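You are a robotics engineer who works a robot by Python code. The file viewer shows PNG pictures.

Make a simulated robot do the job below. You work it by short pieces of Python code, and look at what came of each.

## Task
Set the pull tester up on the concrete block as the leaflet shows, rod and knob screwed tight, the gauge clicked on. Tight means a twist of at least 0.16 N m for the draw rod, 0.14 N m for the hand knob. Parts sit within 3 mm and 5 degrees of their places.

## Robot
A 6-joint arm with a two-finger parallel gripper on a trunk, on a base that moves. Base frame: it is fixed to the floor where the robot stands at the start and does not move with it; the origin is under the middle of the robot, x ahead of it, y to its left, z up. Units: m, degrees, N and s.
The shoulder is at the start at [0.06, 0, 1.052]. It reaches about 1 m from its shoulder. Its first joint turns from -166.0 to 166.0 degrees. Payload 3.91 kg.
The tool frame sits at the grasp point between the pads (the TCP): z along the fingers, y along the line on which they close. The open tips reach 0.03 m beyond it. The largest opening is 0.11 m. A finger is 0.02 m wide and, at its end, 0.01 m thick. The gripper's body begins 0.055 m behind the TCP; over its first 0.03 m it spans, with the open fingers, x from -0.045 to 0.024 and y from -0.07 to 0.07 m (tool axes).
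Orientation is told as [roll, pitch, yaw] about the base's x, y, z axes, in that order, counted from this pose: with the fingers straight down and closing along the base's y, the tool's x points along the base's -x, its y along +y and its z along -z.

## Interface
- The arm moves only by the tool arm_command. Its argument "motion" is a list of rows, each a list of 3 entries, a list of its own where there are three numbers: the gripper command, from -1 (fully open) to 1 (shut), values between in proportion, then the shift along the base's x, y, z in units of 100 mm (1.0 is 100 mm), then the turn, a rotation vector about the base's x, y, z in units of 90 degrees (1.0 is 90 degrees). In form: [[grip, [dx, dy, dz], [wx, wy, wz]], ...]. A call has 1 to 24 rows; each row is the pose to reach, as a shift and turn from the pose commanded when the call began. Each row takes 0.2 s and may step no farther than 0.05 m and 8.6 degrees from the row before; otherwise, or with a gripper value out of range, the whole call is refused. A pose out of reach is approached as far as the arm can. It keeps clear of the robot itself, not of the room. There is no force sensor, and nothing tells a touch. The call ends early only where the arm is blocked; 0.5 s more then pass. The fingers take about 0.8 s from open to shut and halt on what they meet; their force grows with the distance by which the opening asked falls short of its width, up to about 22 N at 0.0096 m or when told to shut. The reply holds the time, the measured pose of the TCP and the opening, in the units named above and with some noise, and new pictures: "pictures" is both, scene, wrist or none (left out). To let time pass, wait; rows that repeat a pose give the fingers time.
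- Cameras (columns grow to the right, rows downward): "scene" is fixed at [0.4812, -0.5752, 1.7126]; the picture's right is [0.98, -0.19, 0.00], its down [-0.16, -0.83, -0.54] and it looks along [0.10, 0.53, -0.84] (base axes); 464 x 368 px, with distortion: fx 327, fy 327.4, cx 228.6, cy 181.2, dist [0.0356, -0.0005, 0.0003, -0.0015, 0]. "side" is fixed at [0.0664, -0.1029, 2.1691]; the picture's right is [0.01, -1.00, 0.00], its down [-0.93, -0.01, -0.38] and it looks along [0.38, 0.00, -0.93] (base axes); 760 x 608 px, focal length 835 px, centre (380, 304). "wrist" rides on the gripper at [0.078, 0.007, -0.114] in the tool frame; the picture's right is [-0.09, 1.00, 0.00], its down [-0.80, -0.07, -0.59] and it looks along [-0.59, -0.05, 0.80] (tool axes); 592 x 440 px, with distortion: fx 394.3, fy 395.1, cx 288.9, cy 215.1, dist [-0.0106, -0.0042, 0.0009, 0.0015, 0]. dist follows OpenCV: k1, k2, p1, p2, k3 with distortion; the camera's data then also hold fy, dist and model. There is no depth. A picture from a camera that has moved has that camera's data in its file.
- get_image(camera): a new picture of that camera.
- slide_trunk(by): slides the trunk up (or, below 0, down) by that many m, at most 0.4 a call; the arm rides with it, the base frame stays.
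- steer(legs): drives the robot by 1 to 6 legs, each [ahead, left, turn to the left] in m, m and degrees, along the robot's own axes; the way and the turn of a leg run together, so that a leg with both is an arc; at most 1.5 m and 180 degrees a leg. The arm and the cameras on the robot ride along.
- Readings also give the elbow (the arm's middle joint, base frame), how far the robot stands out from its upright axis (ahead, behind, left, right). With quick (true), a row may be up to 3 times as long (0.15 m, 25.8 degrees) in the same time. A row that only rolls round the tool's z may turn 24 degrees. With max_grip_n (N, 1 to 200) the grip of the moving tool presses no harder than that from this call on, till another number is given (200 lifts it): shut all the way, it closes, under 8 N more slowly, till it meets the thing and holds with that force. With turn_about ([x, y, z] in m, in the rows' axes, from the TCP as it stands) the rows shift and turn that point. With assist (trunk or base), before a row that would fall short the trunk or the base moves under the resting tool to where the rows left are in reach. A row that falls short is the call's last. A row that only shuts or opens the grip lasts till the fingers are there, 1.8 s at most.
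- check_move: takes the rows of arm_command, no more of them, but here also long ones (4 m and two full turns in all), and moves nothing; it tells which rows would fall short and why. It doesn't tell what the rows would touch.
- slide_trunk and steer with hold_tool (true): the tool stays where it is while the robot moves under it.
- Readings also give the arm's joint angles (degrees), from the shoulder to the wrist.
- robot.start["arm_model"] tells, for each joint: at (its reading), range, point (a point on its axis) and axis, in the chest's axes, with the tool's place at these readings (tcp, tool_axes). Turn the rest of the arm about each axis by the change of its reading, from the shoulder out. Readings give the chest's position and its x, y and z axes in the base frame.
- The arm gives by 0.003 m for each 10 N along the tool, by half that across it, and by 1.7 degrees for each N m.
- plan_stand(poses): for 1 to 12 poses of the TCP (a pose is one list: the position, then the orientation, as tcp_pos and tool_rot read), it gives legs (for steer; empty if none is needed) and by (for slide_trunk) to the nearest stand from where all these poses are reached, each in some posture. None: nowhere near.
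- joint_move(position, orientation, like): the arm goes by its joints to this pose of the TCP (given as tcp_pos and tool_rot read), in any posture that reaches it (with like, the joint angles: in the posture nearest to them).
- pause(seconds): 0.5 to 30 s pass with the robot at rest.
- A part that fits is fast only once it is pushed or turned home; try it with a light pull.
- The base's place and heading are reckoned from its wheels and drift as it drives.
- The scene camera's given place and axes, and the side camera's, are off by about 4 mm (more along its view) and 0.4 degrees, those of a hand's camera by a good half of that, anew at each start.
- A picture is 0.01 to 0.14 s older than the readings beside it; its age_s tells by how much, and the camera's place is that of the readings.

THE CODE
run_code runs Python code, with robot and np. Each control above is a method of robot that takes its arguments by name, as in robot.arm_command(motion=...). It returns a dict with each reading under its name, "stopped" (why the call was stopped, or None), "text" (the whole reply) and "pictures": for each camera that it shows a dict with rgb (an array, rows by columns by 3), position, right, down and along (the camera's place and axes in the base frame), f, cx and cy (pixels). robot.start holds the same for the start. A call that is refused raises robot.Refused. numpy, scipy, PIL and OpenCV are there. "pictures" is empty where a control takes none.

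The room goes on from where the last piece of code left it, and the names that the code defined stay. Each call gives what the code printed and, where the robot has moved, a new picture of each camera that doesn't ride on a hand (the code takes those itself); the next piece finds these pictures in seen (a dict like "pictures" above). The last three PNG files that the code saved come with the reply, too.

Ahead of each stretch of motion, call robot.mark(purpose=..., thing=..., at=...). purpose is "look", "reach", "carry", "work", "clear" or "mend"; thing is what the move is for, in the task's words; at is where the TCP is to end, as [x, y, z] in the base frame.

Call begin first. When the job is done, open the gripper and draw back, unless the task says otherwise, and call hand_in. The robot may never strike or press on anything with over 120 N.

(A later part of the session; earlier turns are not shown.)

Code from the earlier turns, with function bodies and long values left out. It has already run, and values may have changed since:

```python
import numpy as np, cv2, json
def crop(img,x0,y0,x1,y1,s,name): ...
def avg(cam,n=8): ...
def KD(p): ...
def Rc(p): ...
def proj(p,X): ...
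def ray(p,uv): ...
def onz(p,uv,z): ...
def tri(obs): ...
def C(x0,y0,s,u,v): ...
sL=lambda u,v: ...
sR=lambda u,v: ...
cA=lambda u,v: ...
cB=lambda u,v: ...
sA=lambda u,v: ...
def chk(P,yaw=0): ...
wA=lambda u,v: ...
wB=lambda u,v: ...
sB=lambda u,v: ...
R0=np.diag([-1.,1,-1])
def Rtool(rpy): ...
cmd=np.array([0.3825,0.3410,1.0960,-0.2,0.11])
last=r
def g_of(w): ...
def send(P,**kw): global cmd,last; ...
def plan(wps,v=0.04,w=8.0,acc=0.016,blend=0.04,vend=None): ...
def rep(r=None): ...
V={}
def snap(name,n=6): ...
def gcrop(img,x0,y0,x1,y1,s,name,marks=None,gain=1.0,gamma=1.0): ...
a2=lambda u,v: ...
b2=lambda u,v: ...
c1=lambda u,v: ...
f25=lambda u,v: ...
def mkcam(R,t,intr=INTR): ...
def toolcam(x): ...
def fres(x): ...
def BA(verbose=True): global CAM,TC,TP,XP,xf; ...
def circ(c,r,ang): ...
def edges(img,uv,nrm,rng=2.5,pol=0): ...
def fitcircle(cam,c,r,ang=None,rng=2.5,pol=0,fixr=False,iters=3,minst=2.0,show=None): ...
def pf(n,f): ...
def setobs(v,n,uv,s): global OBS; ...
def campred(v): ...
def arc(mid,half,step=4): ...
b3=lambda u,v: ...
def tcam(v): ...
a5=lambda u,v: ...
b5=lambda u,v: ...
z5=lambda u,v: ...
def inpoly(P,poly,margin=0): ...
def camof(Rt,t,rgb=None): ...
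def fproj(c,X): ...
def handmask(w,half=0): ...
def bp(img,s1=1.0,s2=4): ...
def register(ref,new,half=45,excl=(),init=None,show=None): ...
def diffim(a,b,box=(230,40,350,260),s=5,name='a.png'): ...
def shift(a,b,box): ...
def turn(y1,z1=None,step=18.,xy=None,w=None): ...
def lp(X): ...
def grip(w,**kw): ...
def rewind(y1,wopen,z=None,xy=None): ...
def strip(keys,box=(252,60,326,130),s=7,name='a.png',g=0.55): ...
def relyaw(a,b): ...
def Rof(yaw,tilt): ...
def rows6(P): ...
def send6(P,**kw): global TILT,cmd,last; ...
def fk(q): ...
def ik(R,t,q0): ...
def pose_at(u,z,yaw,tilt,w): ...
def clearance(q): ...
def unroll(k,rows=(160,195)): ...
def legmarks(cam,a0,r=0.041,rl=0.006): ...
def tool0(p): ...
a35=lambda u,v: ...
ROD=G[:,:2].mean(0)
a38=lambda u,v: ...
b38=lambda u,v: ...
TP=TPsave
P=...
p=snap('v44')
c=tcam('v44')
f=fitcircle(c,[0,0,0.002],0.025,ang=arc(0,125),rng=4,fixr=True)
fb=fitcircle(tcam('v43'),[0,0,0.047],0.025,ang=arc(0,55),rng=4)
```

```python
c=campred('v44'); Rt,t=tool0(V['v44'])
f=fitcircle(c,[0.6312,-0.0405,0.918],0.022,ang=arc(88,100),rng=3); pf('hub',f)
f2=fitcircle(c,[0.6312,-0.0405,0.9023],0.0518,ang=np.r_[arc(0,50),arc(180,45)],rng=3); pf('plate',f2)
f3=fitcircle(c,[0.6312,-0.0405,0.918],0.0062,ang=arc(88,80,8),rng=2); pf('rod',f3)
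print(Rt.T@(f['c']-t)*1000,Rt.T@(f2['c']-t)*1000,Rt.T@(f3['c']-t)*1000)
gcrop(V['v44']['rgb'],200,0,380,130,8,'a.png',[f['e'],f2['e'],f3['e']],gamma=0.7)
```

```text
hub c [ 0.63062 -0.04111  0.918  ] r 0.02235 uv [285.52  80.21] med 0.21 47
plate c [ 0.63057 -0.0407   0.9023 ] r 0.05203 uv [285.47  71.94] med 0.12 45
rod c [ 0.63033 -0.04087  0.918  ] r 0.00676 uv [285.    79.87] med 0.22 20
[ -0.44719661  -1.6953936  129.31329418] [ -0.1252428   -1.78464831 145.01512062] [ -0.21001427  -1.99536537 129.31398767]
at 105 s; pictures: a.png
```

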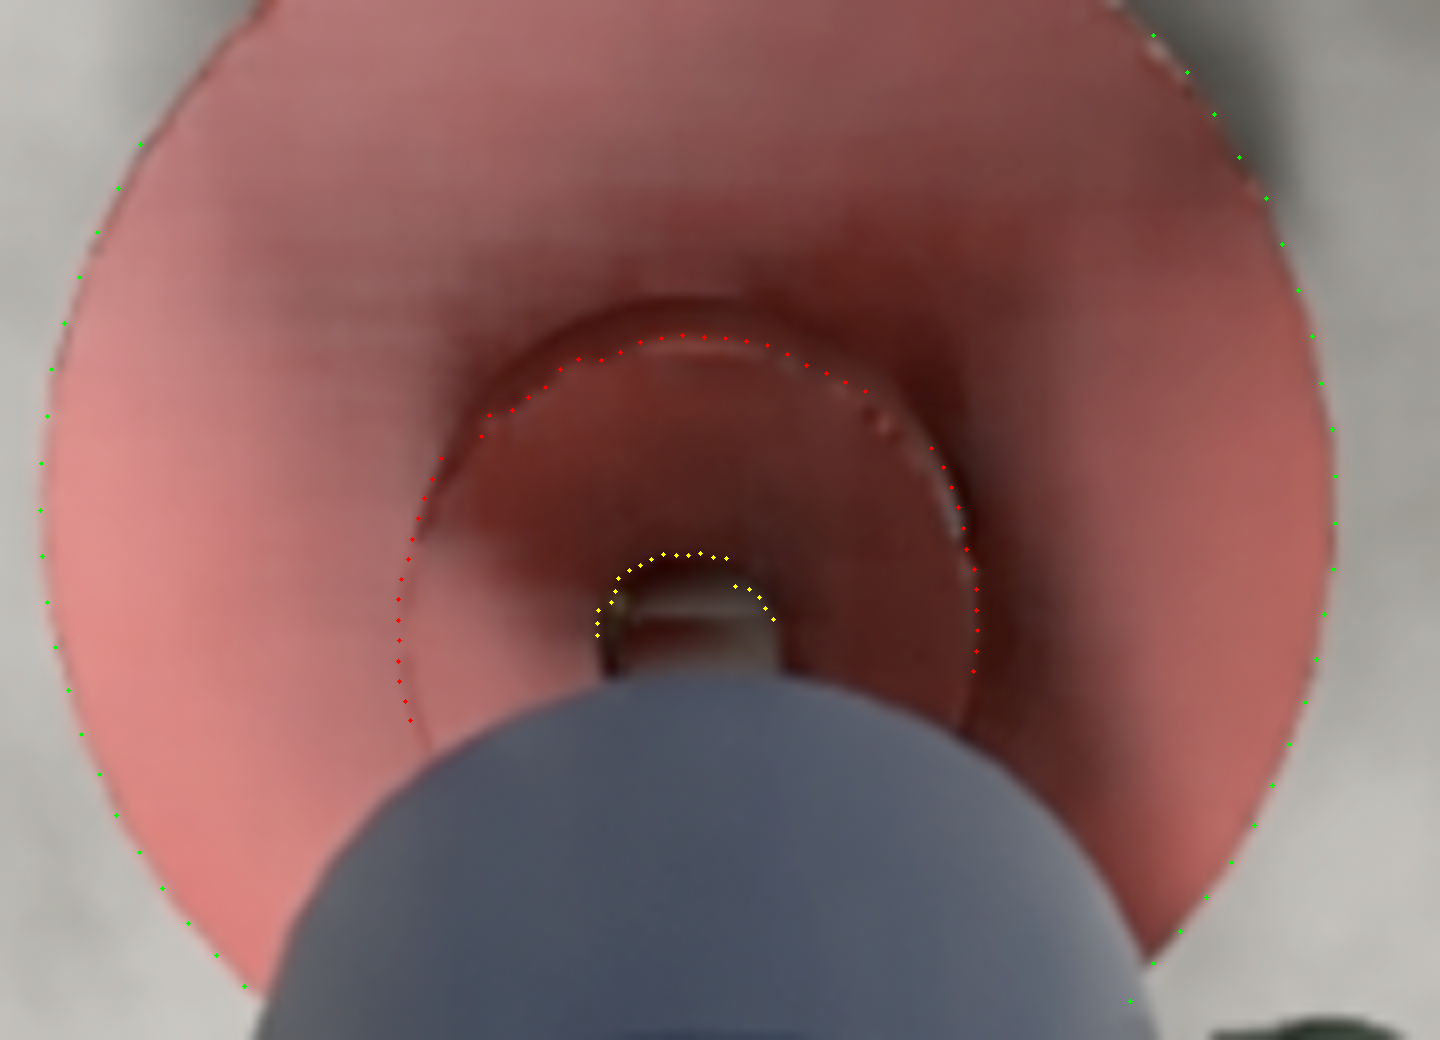

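```python
robot.mark(purpose='carry',thing='load cell (blue)',at=[0.6313,-0.0405,0.9645])
x,y=0.6307,-0.0381
send([[x,y,z,-91.7,0] for z in (1.043,1.039,1.035,1.031,1.028)]); rep()
p=snap('v45',3); t=tool0(p)[1]; print(t)
f=fitcircle(tcam('v45'),[0,0,0.002],0.025,ang=arc(0,125),rng=4,fixr=True); pf('cell',f)
if t[2]-cmd[2]<0.003 and abs(f['uv'][1]-194.5)<1.5:
    P=plan([[0.6311,-0.0390,0.9635,-91.7,0]],v=0.014,acc=0.005,vend=0.004); send(P); rep()
    p=snap('v46'); print(tool0(p)[1])
    f=fitcircle(tcam('v46'),[0,0,0.002],0.025,ang=arc(0,125),rng=4,fixr=True); pf('cell',f)
gcrop(p['rgb'],0,0,592,300,2.5,'a.png',gamma=0.8)
```

```text
t 106.1 tcp [0.6312, -0.0404, 1.0263] rot [-0.2, -0.3, -91.5] w 0.0498 err mm [ 0.5 -2.3 -1.7] dyaw 0.20 q [-9.4, 30.3, 0.0, 88.3, -0.3, 61.6, 101.0] chest [0.1023, -0.0499, 1.0515]
v45 cam in tool [ 0.0782  0.0078 -0.115 ] [-0.5919 -0.054   0.8043] [-0.0904  0.9959  0.0003]
[ 0.63155287 -0.03961339  1.02682433]
cell c [-0.00038 -0.00012  0.00217] r 0.02500 uv [287.98 194.58] med 0.11 60
t 107.6 tcp [0.6302, -0.0399, 0.9648] rot [0.0, 0.0, -91.5] w 0.0498 err mm [-0.9 -0.9  1.3] dyaw 0.20 q [-9.2, 35.8, 0.0, 92.0, -0.1, 52.1, 100.6] chest [0.1025, -0.0494, 1.0516]
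v46 cam in tool [ 0.0778  0.0061 -0.1128] [-0.5933 -0.053   0.8032] [-0.0875  0.9962  0.0011]
[ 0.63037176 -0.03987652  0.96424463]
cell c [-0.00038 -0.00014  0.0022 ] r 0.02500 uv [287.92 194.56] med 0.12 59
at 108 s; pictures: scene, side, a.png
```

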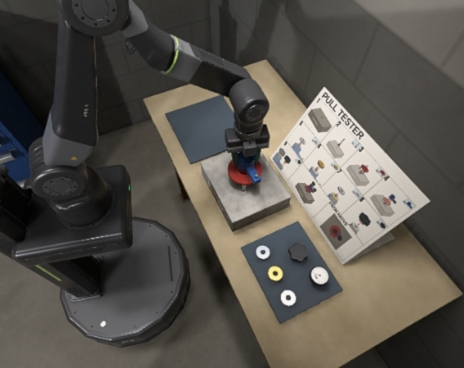

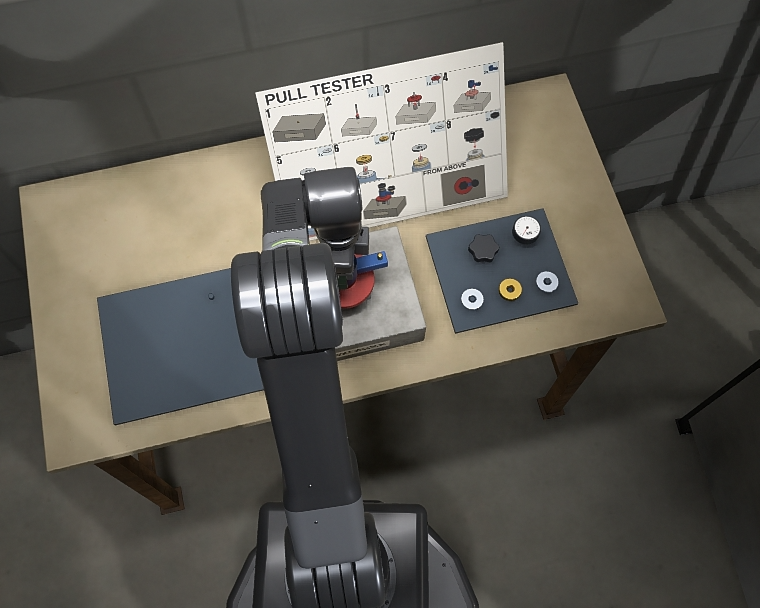

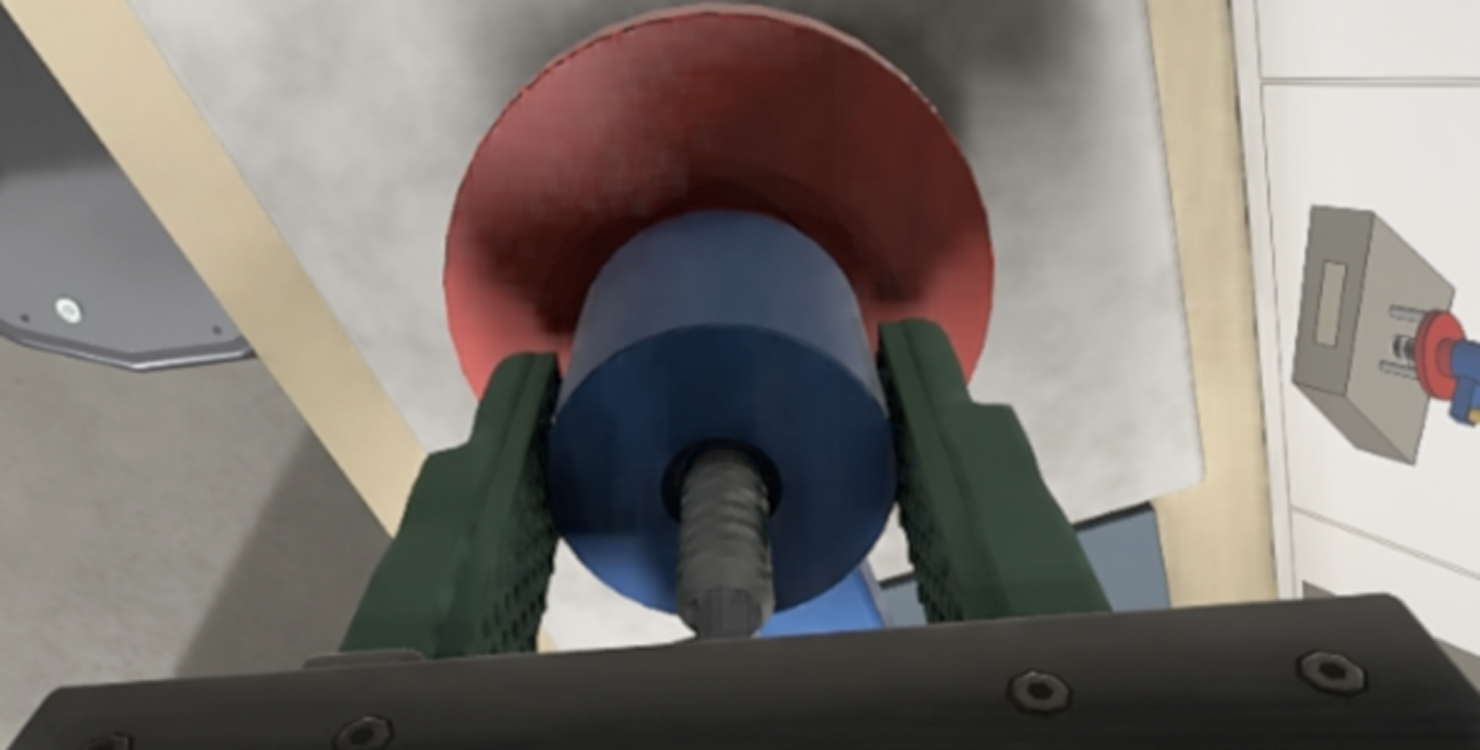

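```python
f=fitcircle(tcam('v46'),[0,0,0.062],0.0518,ang=np.r_[np.arange(-100,101,3)],rng=4,fixr=True); pf('plate',f)
s46=avg('side'); sc46=avg('scene')
img=s46['rgb'][248:265,373:390].astype(float); wgt=np.clip(img[...,0]-img[...,2]-10,0,None)*(img.sum(2)>330); yy,xx=np.mgrid[248:265,373:390]; uv=((xx*wgt).sum()/wgt.sum(),(yy*wgt).sum()/wgt.sum()); print(uv)
zn=0.822+(0.9642-0.8325); X=onz(CAM['side'],uv,zn); d=X-XP['rodtip']; print(X,np.degrees(np.arctan2(d[1],d[0])),np.hypot(*d[:2]))
gcrop(s46['rgb'],345,235,405,285,14,'a.png',[proj(CAM['side'],[[0.6309+r*np.cos(np.radians(-75.2)),-0.0405+r*np.sin(np.radians(-75.2)),zn] for r in (0.03,0.04,0.05,0.0644)])],gamma=0.9)
```

```text
plate c [-0.00058 -0.00069  0.06153] r 0.05180 uv [286.86 125.91] med 0.19 65
(np.float64(379.4582593250444), np.float64(254.47424511545293))
[ 0.64900378 -0.10111685  0.9537    ] -73.30207992873682 0.06334118928974937
at 108 s; pictures: a.png
```

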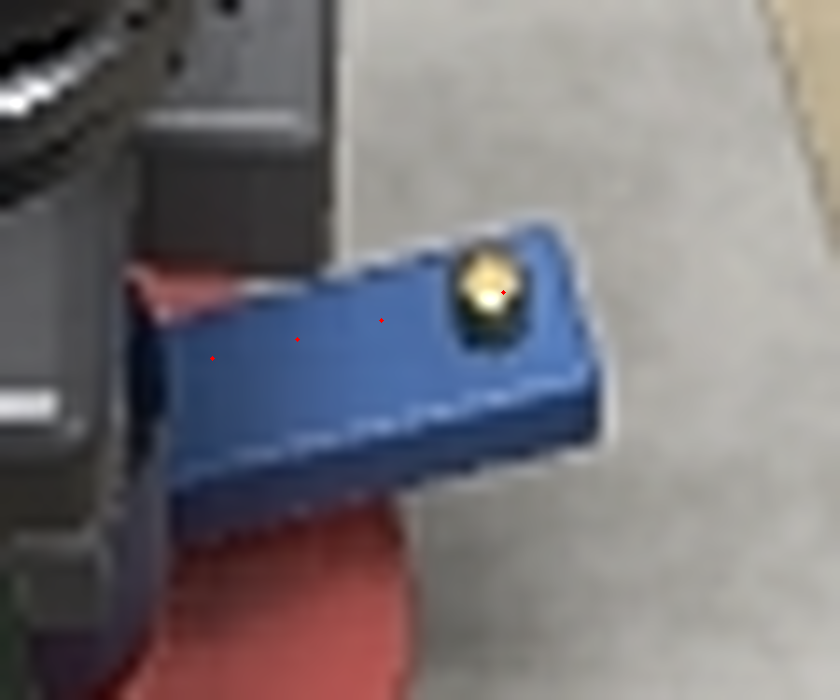

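```python
robot.mark(purpose='clear',thing='load cell (blue)',at=[0.631,-0.040,0.964])
grip(0.07); rep()
robot.mark(purpose='reach',thing='first washer',at=[0.6383,-0.266,0.858])
P=plan([[cmd[0],cmd[1],1.045,-89,0.07],[0.6385,-0.265,0.99,-52,0.062],[0.6385,-0.265,0.858,-45,0.06]],v=0.04,acc=0.016,blend=[0.03,0.10],vend=0.008); print(np.round(P,3))
send(P); rep()
p=snap('v47'); gcrop(p['rgb'],0,0,592,300,2.5,'a.png',gamma=0.8); gcrop(p['rgb'],220,70,360,200,8,'c.png',gamma=0.8)
s47=avg('side'); gcrop(s47['rgb'],295,230,405,320,10,'b.png',gamma=0.8)
```

```text
t 108.4 tcp [0.6321, -0.0408, 0.964] rot [0.0, 0.0, -91.5] w 0.0696 err mm [ 1.  -1.8  0.5] dyaw 0.20 q [-9.0, 35.9, 0.0, 92.0, 0.0, 52.1, 100.4] chest [0.1021, -0.0494, 1.0516]
[[  0.631  -0.039   0.979 -91.175   0.07 ]
 [  0.631  -0.039   1.011 -90.126   0.07 ]
 [  0.632  -0.059   1.039 -85.829   0.069]
 [  0.633  -0.097   1.031 -79.449   0.068]
 [  0.634  -0.136   1.021 -73.128   0.067]
 [  0.636  -0.175   1.012 -66.805   0.065]
 [  0.637  -0.211   0.997 -60.481   0.064]
 [  0.638  -0.241   0.971 -54.612   0.062]
 [  0.638  -0.259   0.936 -50.142   0.061]
 [  0.638  -0.264   0.905 -47.615   0.061]
 [  0.638  -0.265   0.882 -46.26    0.06 ]
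 [  0.638  -0.265   0.866 -45.421   0.06 ]
 [  0.638  -0.265   0.858 -45.      0.06 ]]
t 111.5 tcp [0.6382, -0.2688, 0.8596] rot [0.1, -0.2, -44.9] w 0.0606 err mm [-0.3 -3.8  1.6] dyaw 0.10 q [17.5, 51.4, 0.0, 84.5, 0.1, 44.0, 27.3] chest [0.1012, -0.0506, 1.0522]
v47 cam in tool [ 0.0778  0.0067 -0.1159] [-0.5906 -0.0533  0.8053] [-0.0884  0.996   0.0009]
at 112 s; pictures: scene, side, a.png, c.png, b.png
```

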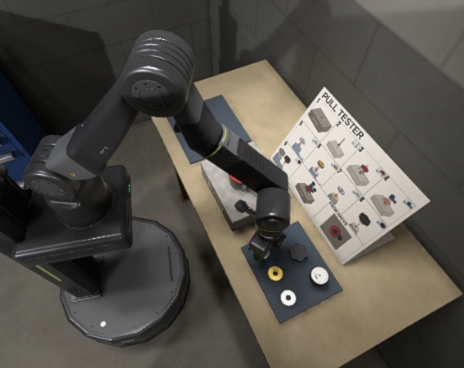

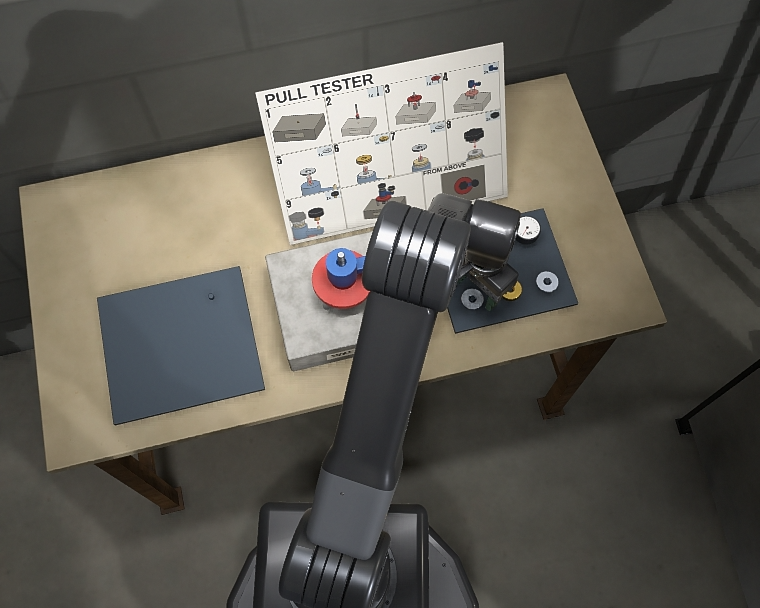

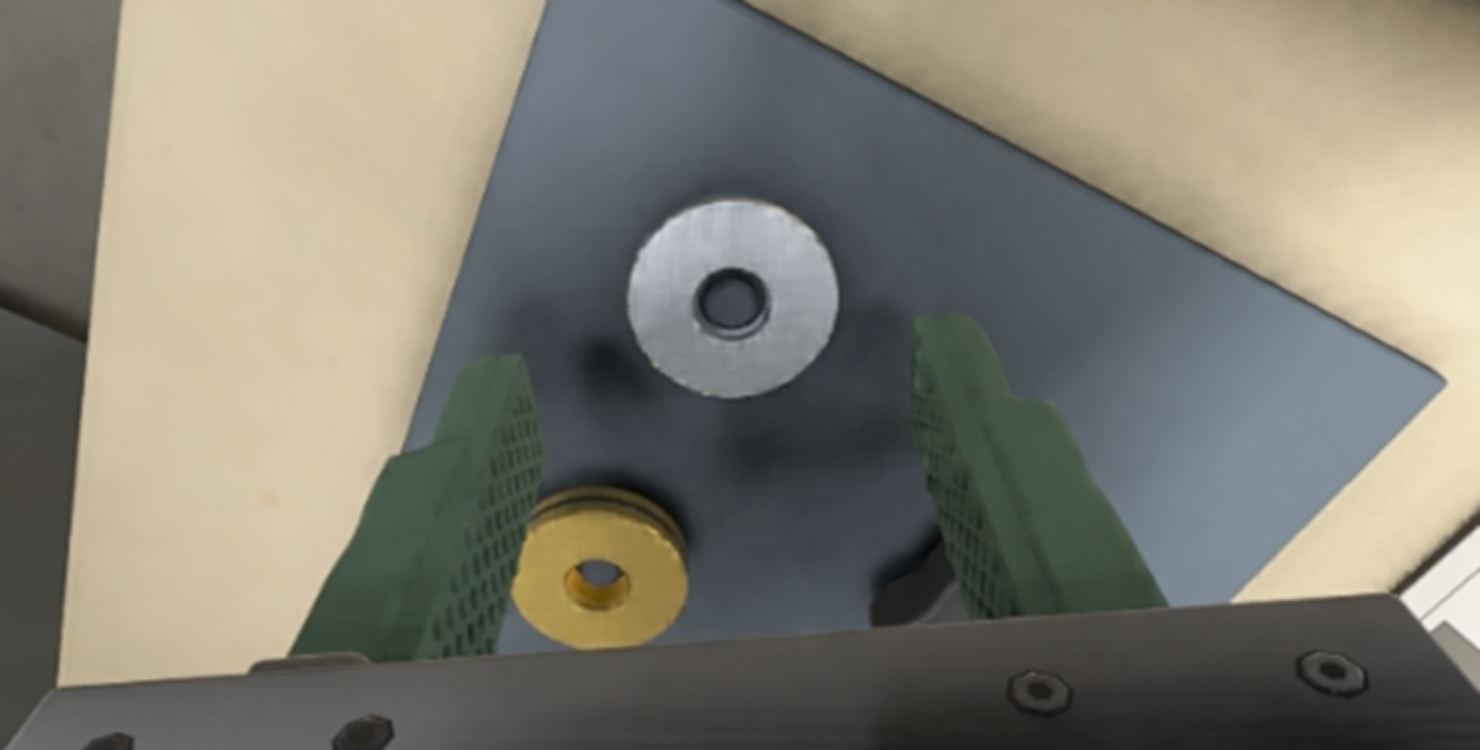

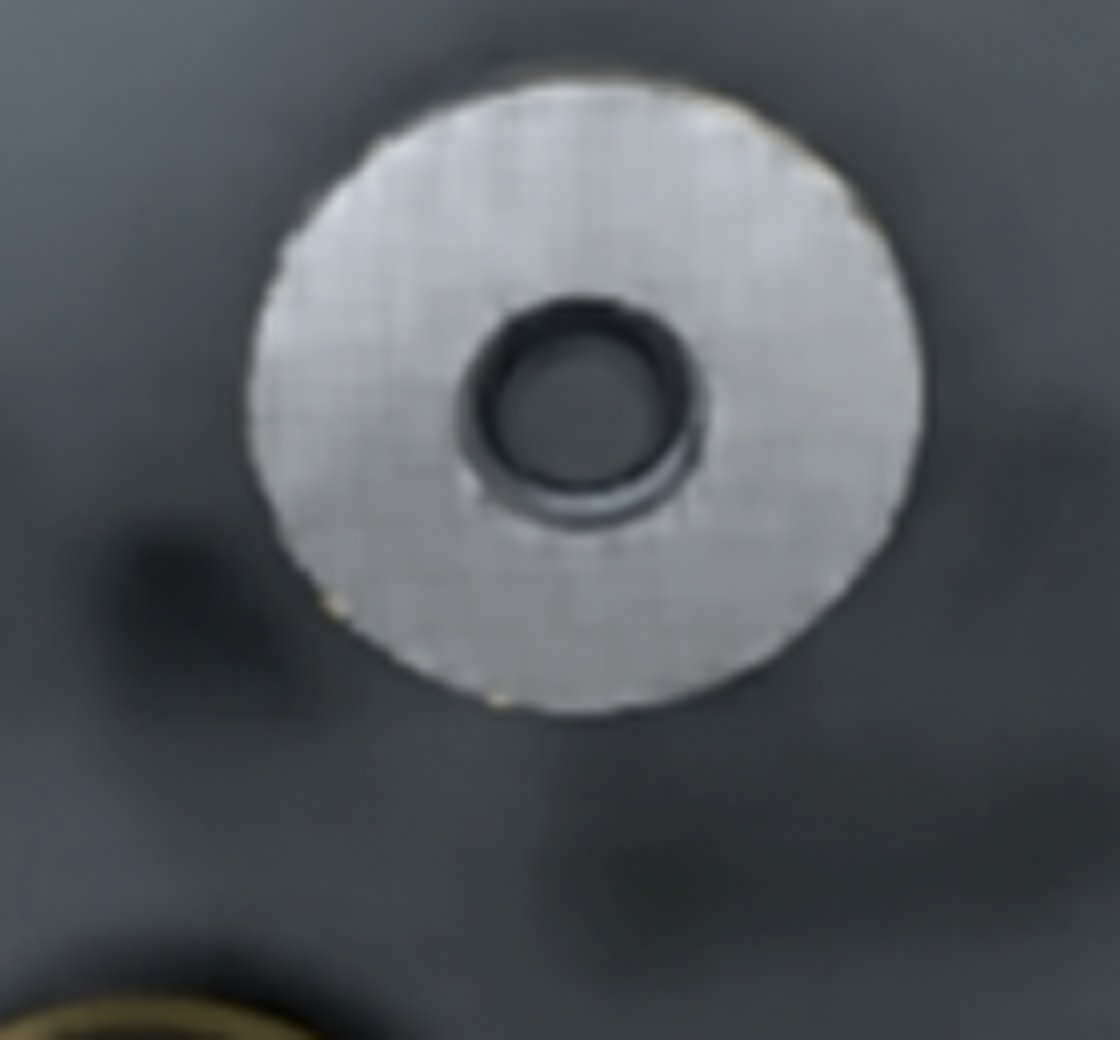

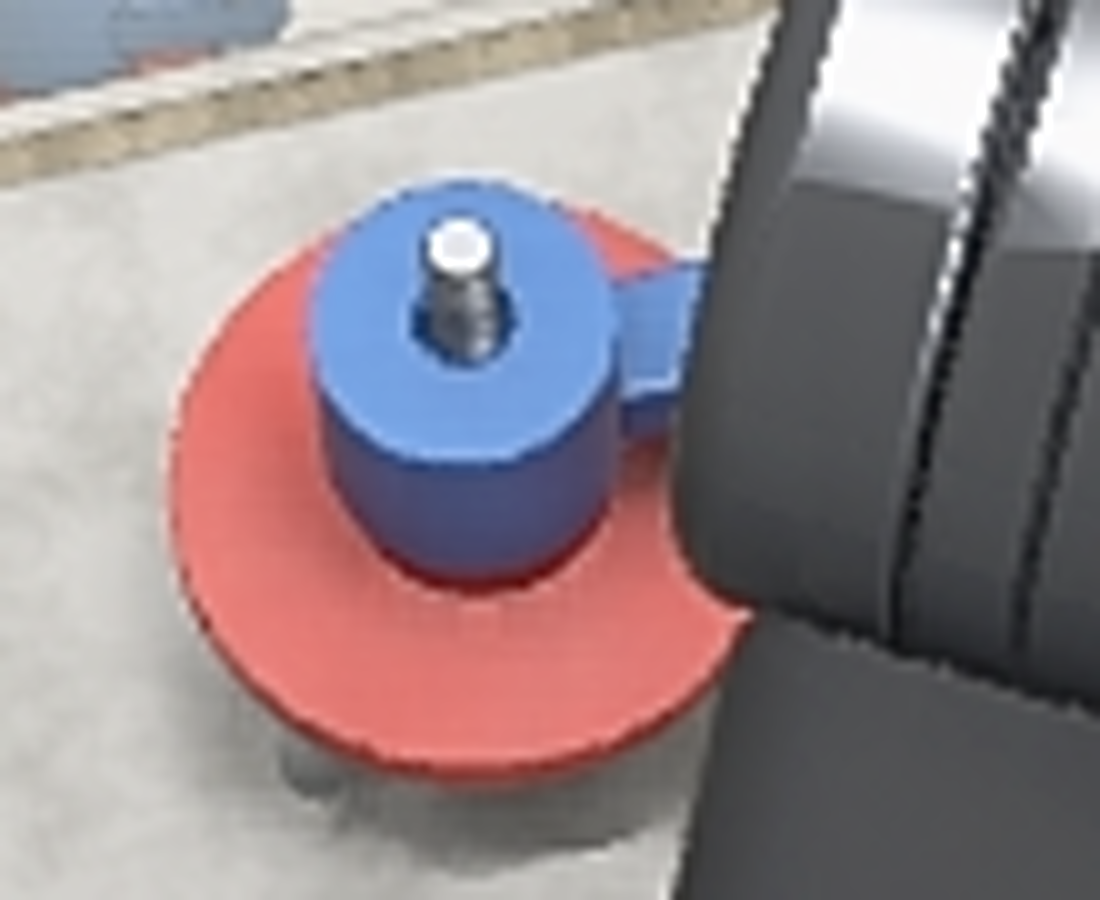

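```python
c=campred('v47'); print(tool0(V['v47'])[1])
f=fitcircle(c,onz(c,f25(733,301),0.7998),0.02,rng=4); pf('w1',f); fh=fitcircle(c,f['c'],0.0073,rng=2); pf('hole',fh)
fb=fitcircle(c,onz(c,f25(598,583),0.8048),0.02,rng=4,ang=np.arange(-60,170,4)); pf('brass',fb)
setobs('v47','w1',f['uv'],0.2); setobs('v47','brass',fb['uv'],0.3); setobs('v47','matR_farleft',f25(1447,383),0.6)
TPsave=dict(TP); BA(False); TPsave.update(TP); TP=TPsave
Rt,t=TP['v47']; print(t)
for n in ['w1','brass','w2','matR_farleft']: print(n,XP[n],Rt.T@(XP[n]-t)*1000)
f=fitcircle(CAM['v47'],XP['w1'],0.02,rng=2); pf('w1',f)
gcrop(V['v47']['rgb'],190,60,360,265,5,'a.png',[f['e'],fb['e'],proj(CAM['v47'],circ(XP['w1']-[0,0,0.004],0.02,arc(135,80))),proj(CAM['v47'],circ(XP['brass']-[0,0,0.009],0.02,arc(125,80)))],gamma=0.6)
gcrop(V['v11']['rgb'],520,95,592,180,10,'b.png',gamma=0.8)
```

```text
[ 0.63794606 -0.26836343  0.86024937]
w1 c [ 0.63839 -0.26537  0.7998 ] r 0.01963 uv [292.69 121.37] med 0.21 90
hole c [ 0.63839 -0.2656   0.7998 ] r 0.00741 uv [292.38 121.72] med 0.10 90
brass c [ 0.65644 -0.33294  0.8048 ] r 0.01954 uv [239.31 233.01] med 0.22 58
[ 0.6377788  -0.26856387  0.86045797]
w1 [ 0.63830207 -0.26570181  0.79968321] [ 1.75934153  2.29872104 60.77546394]
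brass [ 0.65640782 -0.3334248   0.80468327] [-58.90194084 -32.84308741  55.82732876]
w2 [ 0.6741343  -0.40131519  0.79967004] [-119.39518346  -68.38723805   60.89158245]
matR_farleft [ 0.77169761 -0.18521181  0.7860536 ] [-35.78812937 153.47648665  74.71279035]
w1 c [ 0.6383  -0.2657   0.79968] r 0.01966 uv [292.7  121.37] med 0.20 90
at 112 s; pictures: a.png, b.png
```

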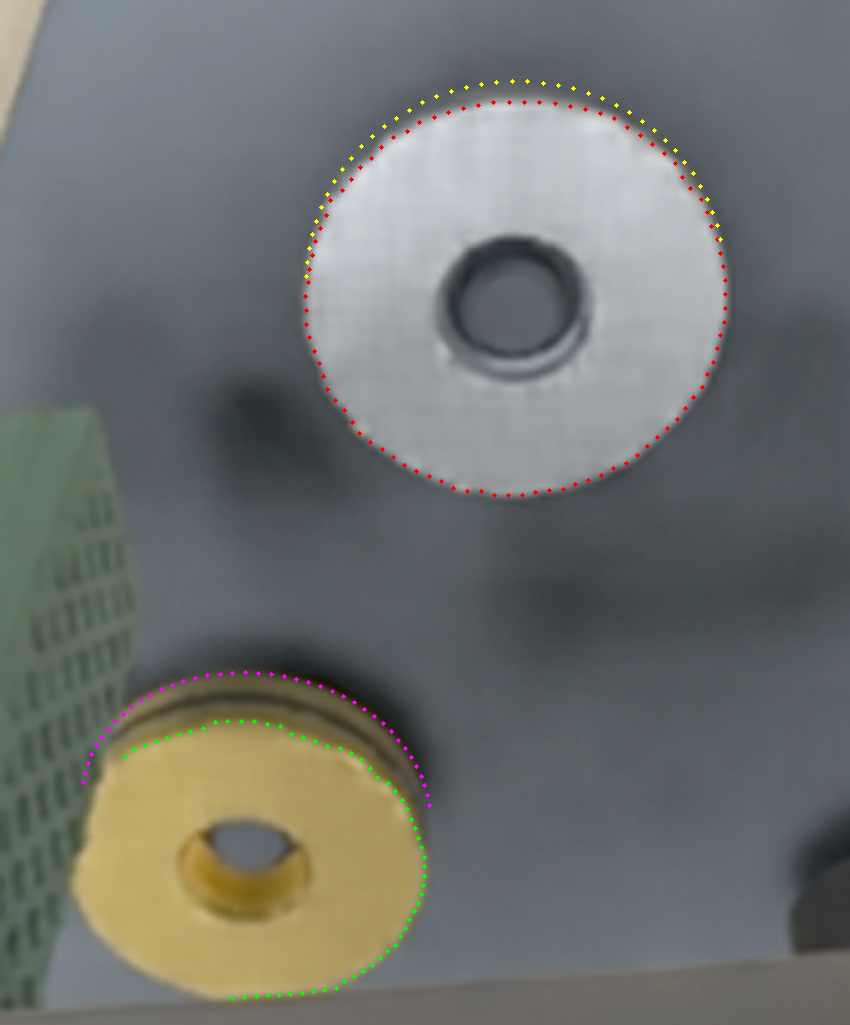

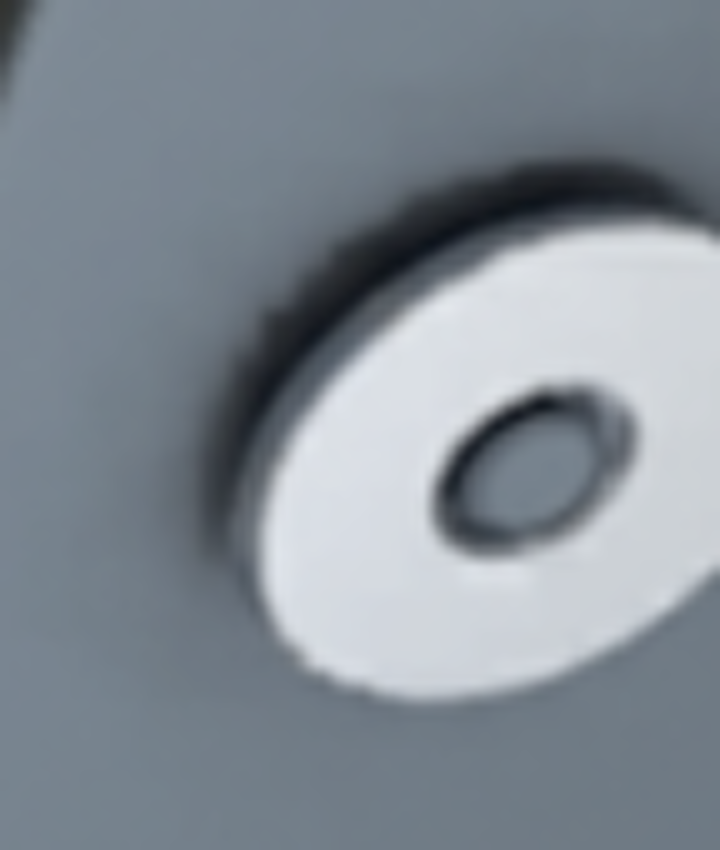

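```python
robot.mark(purpose='reach',thing='first washer',at=[0.6383,-0.2657,0.824])
send(plan([[0.6386,-0.2634,0.8235,-45,0.052]],v=0.016,acc=0.01,vend=0.006)); rep()
p=snap('v48',4); c=tcam('v48'); print(tool0(p)[1])
f=fitcircle(c,[0,0,0.0245],0.01966,rng=7,fixr=True); pf('w1',f); fh=fitcircle(c,f['c'],0.0074,rng=2); pf('hole',fh)
gcrop(p['rgb'],150,60,430,270,5,'a.png',[f['e']],gamma=0.8)
```

```text
t 112.7 tcp [0.6404, -0.2658, 0.8232] rot [0.0, 0.0, -44.9] w 0.053 err mm [ 1.8 -2.4 -0.3] dyaw 0.10 q [17.1, 55.5, 0.0, 84.1, 0.1, 40.3, 27.6] chest [0.1014, -0.0506, 1.0522]
v48 cam in tool [ 0.077   0.0074 -0.1153] [-0.5913 -0.0496  0.805 ] [-0.0864  0.9962 -0.002 ]
[ 0.64101327 -0.26536559  0.82392514]
w1 c [ 0.00161 -0.00114  0.02331] r 0.01966 uv [284.96 160.93] med 0.28 90
hole c [ 0.00132 -0.00126  0.02331] r 0.00740 uv [284.73 161.59] med 0.10 75
at 113 s; pictures: scene, side, a.png
```

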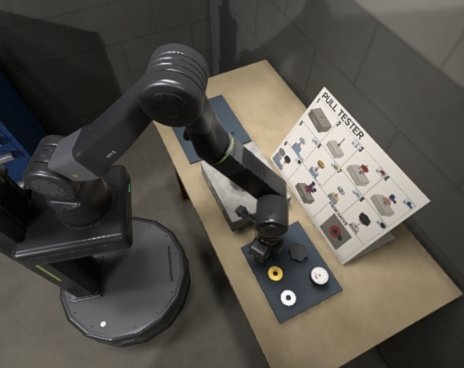

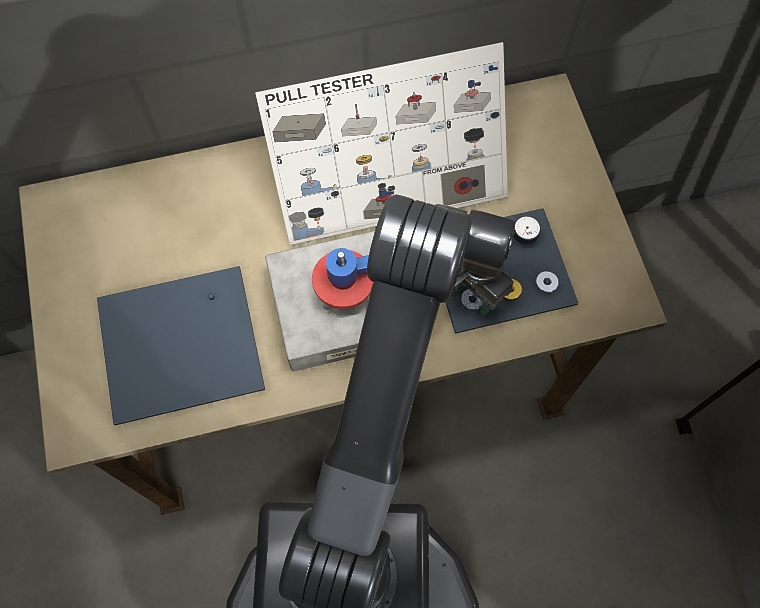

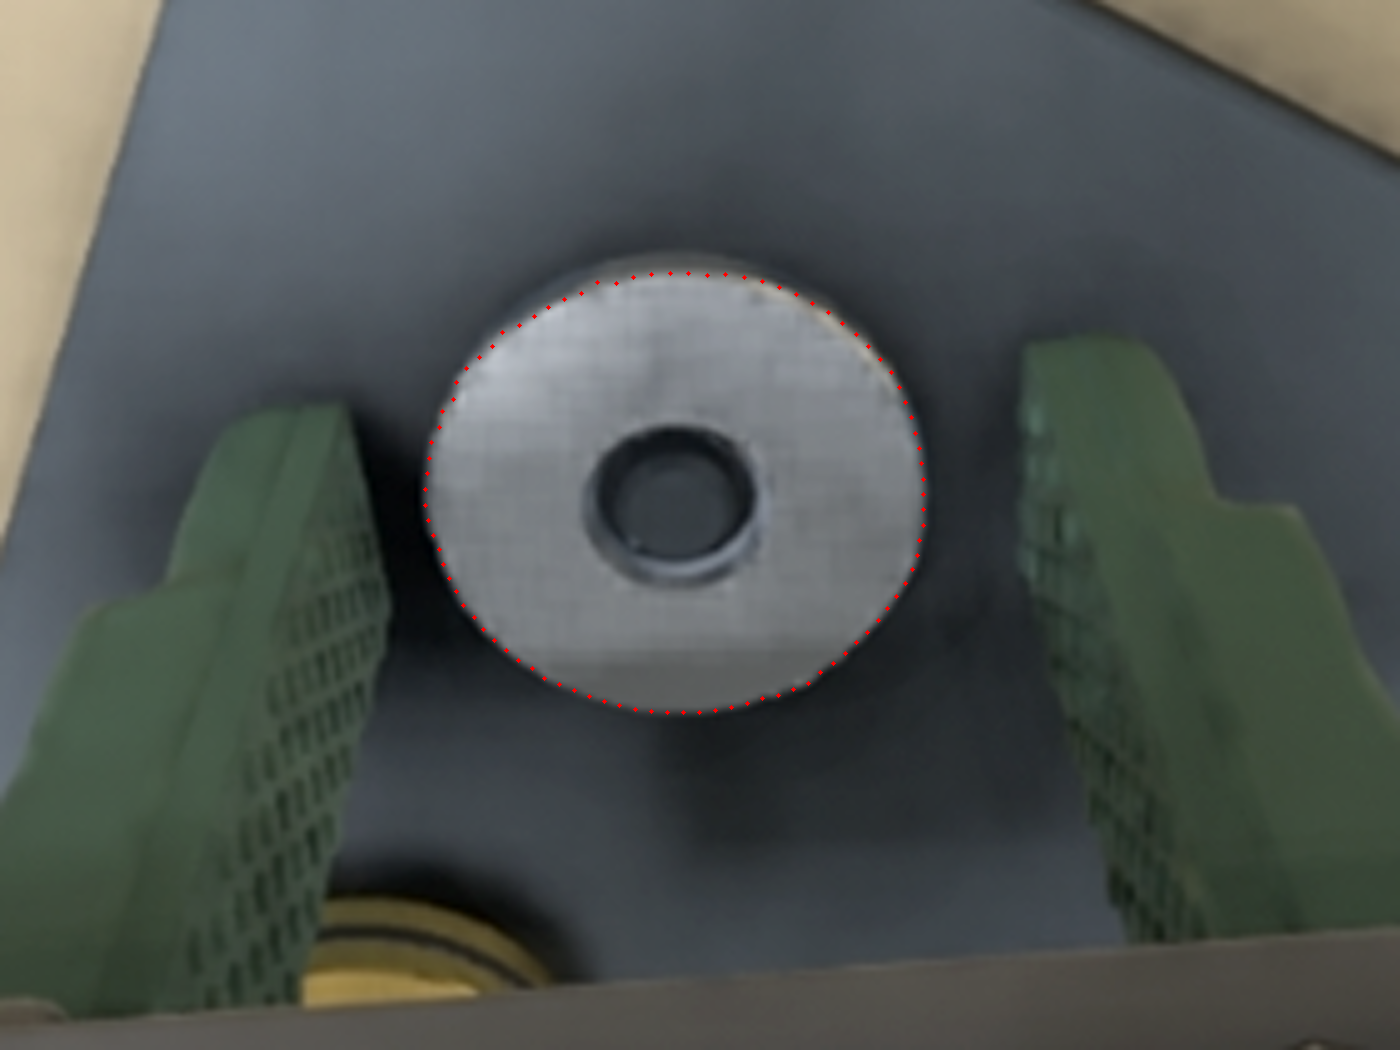

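```python
def closeon(dtool,wmid):
    Rt=Rof(cmd[3],0).as_matrix()@R0; q=cmd.copy(); q[:3]+=Rt@np.array(dtool); q[4]=wmid; q2=q.copy(); q2[4]=0; return send([q,q2])
def tohover(z,yaw,xy=(0.6312,-0.0386),top=None):
    top=top or z+0.022
    return plan([[cmd[0],cmd[1],cmd[2]+0.05,cmd[3],0],[cmd[0]*0.85+0.15*xy[0],cmd[1]*0.85+0.15*xy[1],top,cmd[3]*0.6+0.4*yaw,0],[xy[0],xy[1],top,yaw,0],[xy[0],xy[1],z,yaw,0]],v=0.038,w=8.3,acc=0.014,blend=[0.03,0.11,0.02],vend=0.007)
robot.mark(purpose='carry',thing='first washer',at=[0.6315,-0.0405,1.026])
closeon([0.0012,-0.0012,0],0.046); rep()
p=snap('v49',3); f=fitcircle(tcam('v49'),[0,0,0.0238],0.0074,rng=4); pf('hole',f)
if abs(last['grip_width']-0.04)<0.004:
    P=tohover(1.026,-45); print(np.round(P,3)); send(P); rep()
    p=snap('v50'); print(tool0(p)[1]); f=fitcircle(tcam('v50'),[0,0,0.0238],0.01966,rng=4,fixr=True); pf('w1',f)
gcrop(p['rgb'],170,20,410,230,6,'a.png',gamma=0.7)
```

```text
t 113.7 tcp [0.6395, -0.2643, 0.8233] rot [0.1, 0.4, -44.8] w 0.039 err mm [ 2.6 -0.9 -0.2] dyaw 0.20 q [17.1, 55.5, 0.0, 84.2, 0.2, 40.6, 27.5] chest [0.1014, -0.0506, 1.0522]
v49 cam in tool [ 0.0771  0.0056 -0.1141] [-0.5927 -0.0546  0.8035] [-0.0895  0.996   0.0016]
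hole c [ 0.00024 -0.00002  0.0238 ] r 0.00744 uv [288.09 163.13] med 0.10 89
[[  0.637  -0.263   0.837 -45.      0.   ]
 [  0.637  -0.263   0.865 -45.      0.   ]
 [  0.637  -0.258   0.901 -45.      0.   ]
 [  0.637  -0.251   0.938 -45.      0.   ]
 [  0.636  -0.243   0.975 -45.      0.   ]
 [  0.636  -0.227   1.009 -45.      0.   ]
 [  0.635  -0.199   1.033 -45.      0.   ]
 [  0.634  -0.164   1.046 -45.      0.   ]
 [  0.633  -0.127   1.048 -45.      0.   ]
 [  0.633  -0.092   1.048 -45.      0.   ]
 [  0.632  -0.065   1.048 -45.      0.   ]
 [  0.631  -0.045   1.045 -45.      0.   ]
 [  0.631  -0.039   1.033 -45.      0.   ]
 [  0.631  -0.039   1.026 -45.      0.   ]]
t 117.0 tcp [0.6324, -0.0402, 1.0261] rot [-0.2, 0.0, -44.9] w 0.039 err mm [ 1.2 -1.6  0.1] dyaw 0.10 q [-9.3, 30.4, 0.0, 88.1, 0.0, 61.7, 54.0] chest [0.1019, -0.048, 1.0522]
v50 cam in tool [ 0.0781  0.0074 -0.1155] [-0.59   -0.052   0.8057] [-0.0874  0.9962  0.0004]
[ 0.63235126 -0.03931739  1.02675592]
w1 c [ 0.00087 -0.00005  0.02332] r 0.01966 uv [287.88 162.32] med 0.19 73
at 117 s; pictures: scene, side, a.png
```

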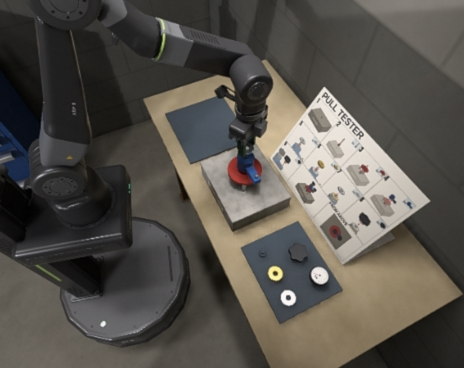

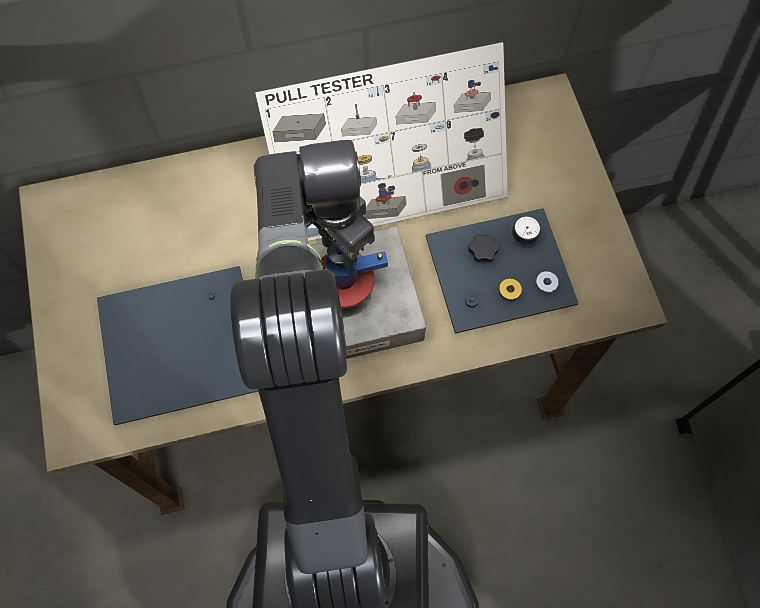

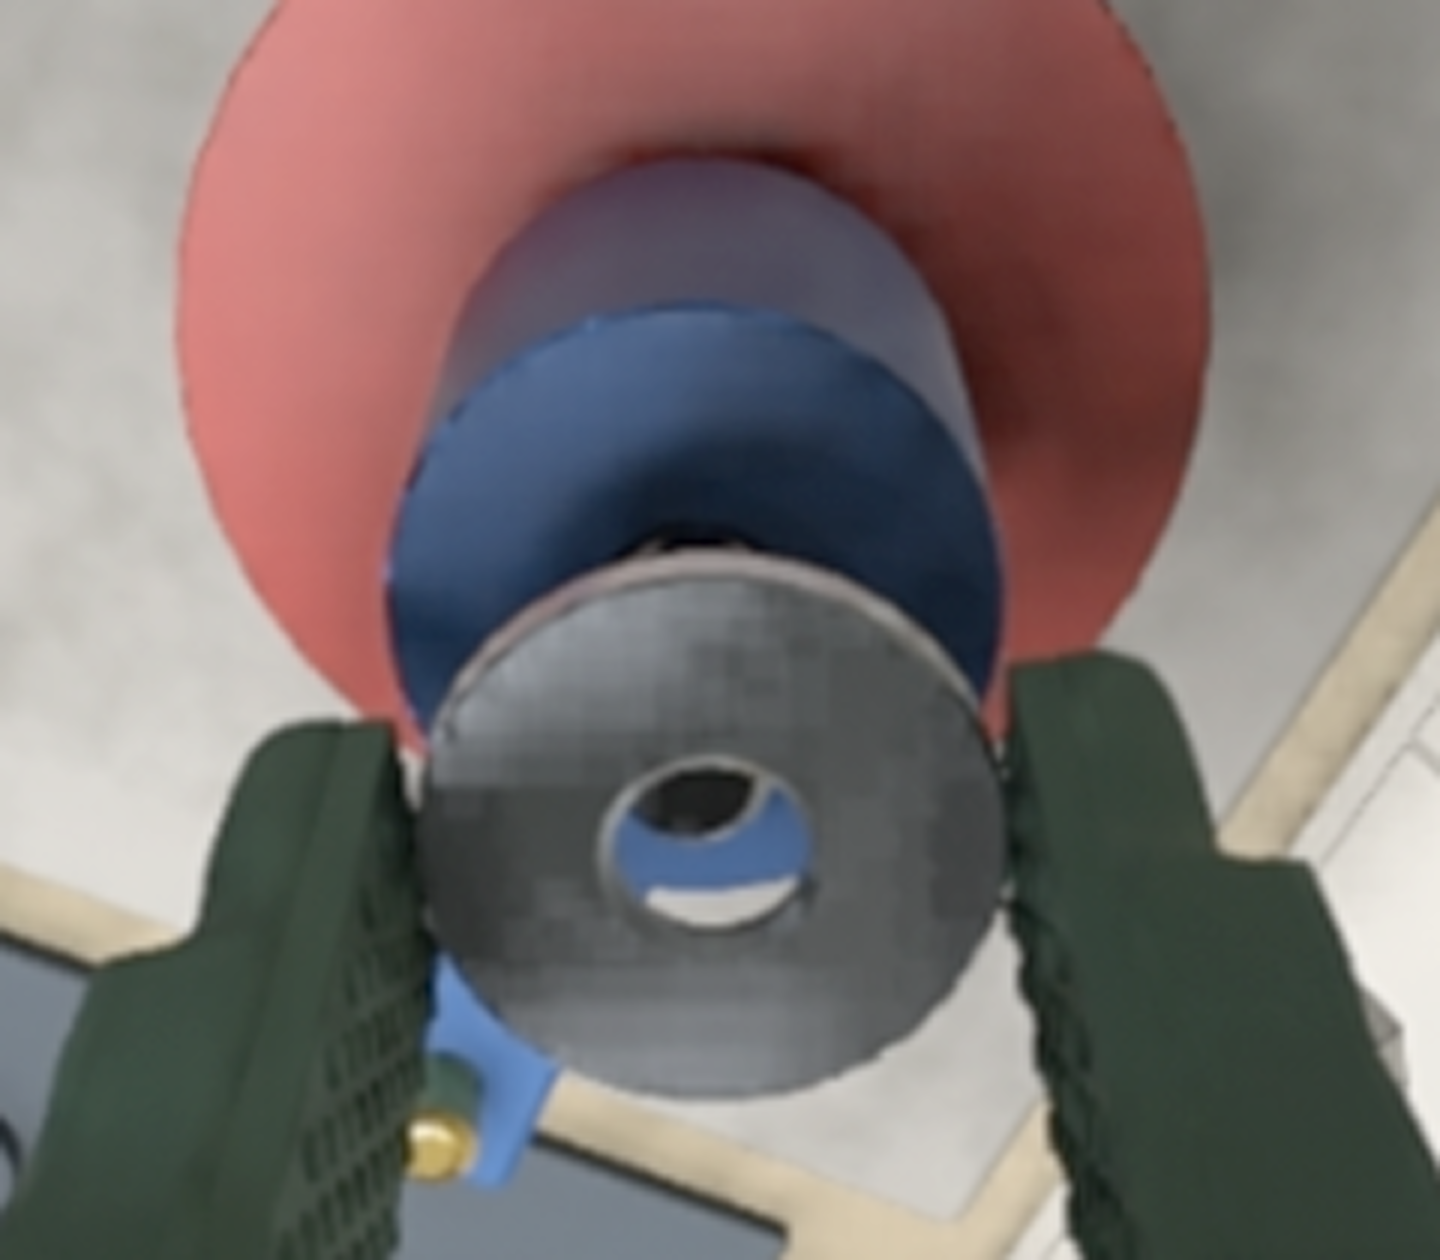

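```python
c=tcam('v50'); t=tool0(V['v50'])[1]
fc=fitcircle(c,[0,-0.001,t[2]-0.9625],0.025,ang=arc(0,105),rng=4,fixr=True); pf('cell',fc)
zt=t[2]-0.991
ft=fitcircle(c,[0,-0.001,zt],0.0047,ang=arc(180,65,5),rng=3,pol=1); pf('tip',ft)
fh=fitcircle(c,[0.0005,0,0.0236],0.0074,rng=2); pf('hole',fh)
gcrop(V['v50']['rgb'],255,135,320,185,16,'a.png',[ft['m'],fh['e']],gamma=0.7)
```

```text
cell c [-0.00063 -0.00155  0.06604] r 0.02500 uv [285.14 122.31] med 0.11 52
tip c [ 0.0009  -0.00185  0.03576] r 0.00511 uv [283.63 148.2 ] med 0.08 26
hole c [ 0.00043 -0.00005  0.0236 ] r 0.00756 uv [287.99 162.96] med 0.16 60
at 117 s; pictures: a.png
```

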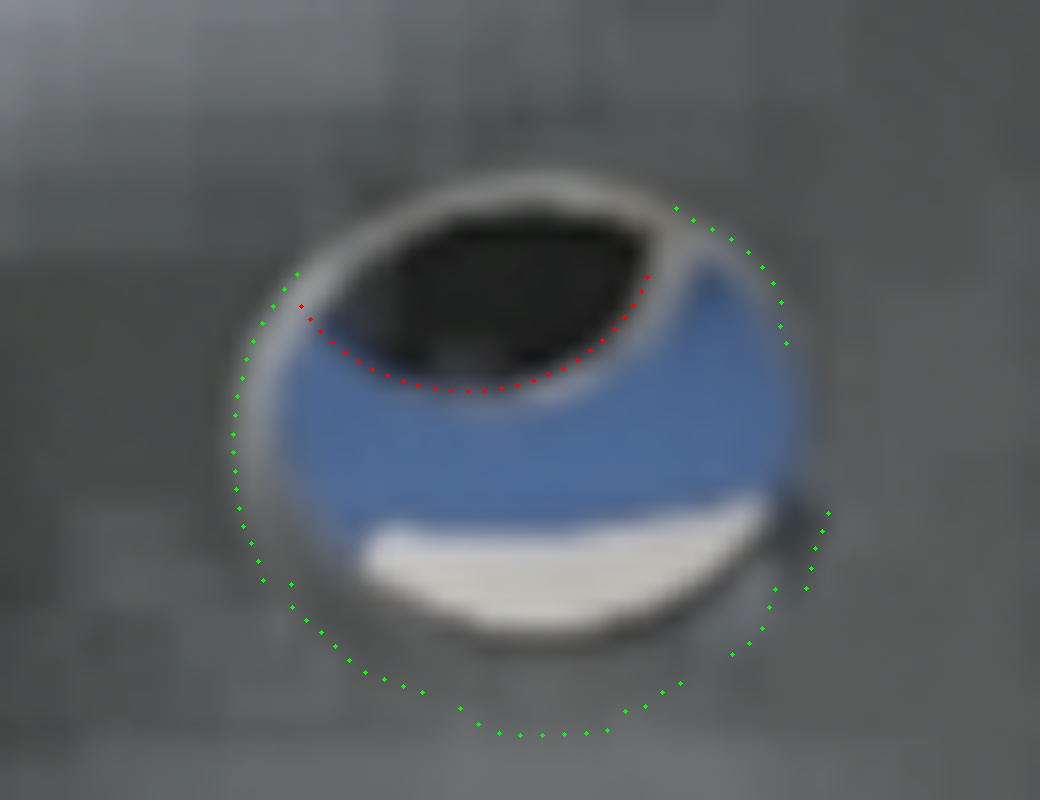

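```python
robot.mark(purpose='carry',thing='first washer',at=[0.6313,-0.0405,0.993])
def lower(dtool,zs):
    Rt=Rof(cmd[3],0).as_matrix()@R0; q=cmd.copy(); q[:2]+=(Rt@np.array([*dtool,0]))[:2]
    return send([[q[0],q[1],z,q[3],q[4]] for z in zs])
lower([0,-0.0015],[1.023,1.019,1.014,1.008,1.001,0.996,0.9928]); rep()
p=snap('v51',4); print(tool0(p)[1]); c=tcam('v51')
f=fitcircle(c,[0.0005,0,0.0236],0.01966,rng=4,fixr=True,ang=arc(0,150)); pf('w1',f)
fc=fitcircle(c,[0,0,0.031],0.025,ang=arc(0,60),rng=4); pf('cell',fc)
gcrop(p['rgb'],170,20,410,230,6,'a.png',gamma=0.7)
```

```text
t 118.7 tcp [0.6305, -0.0421, 0.9934] rot [-0.1, 0.0, -45.0] w 0.039 err mm [ 0.4 -2.4  0.6] dyaw 0.00 q [-9.0, 33.0, 0.0, 90.6, 0.0, 56.4, 53.8] chest [0.1021, -0.0479, 1.0523]
v51 cam in tool [ 0.0783  0.0074 -0.114 ] [-0.5919 -0.0494  0.8045] [-0.0865  0.9962 -0.0023]
[ 0.63059921 -0.04147576  0.99333946]
w1 c [0.00086 0.00034 0.0233 ] r 0.01966 uv [288.86 162.28] med 0.32 66
cell c [0.00061 0.00073 0.031  ] r 0.02481 uv [289.84 153.62] med 0.15 30
at 119 s; pictures: scene, side, a.png
```

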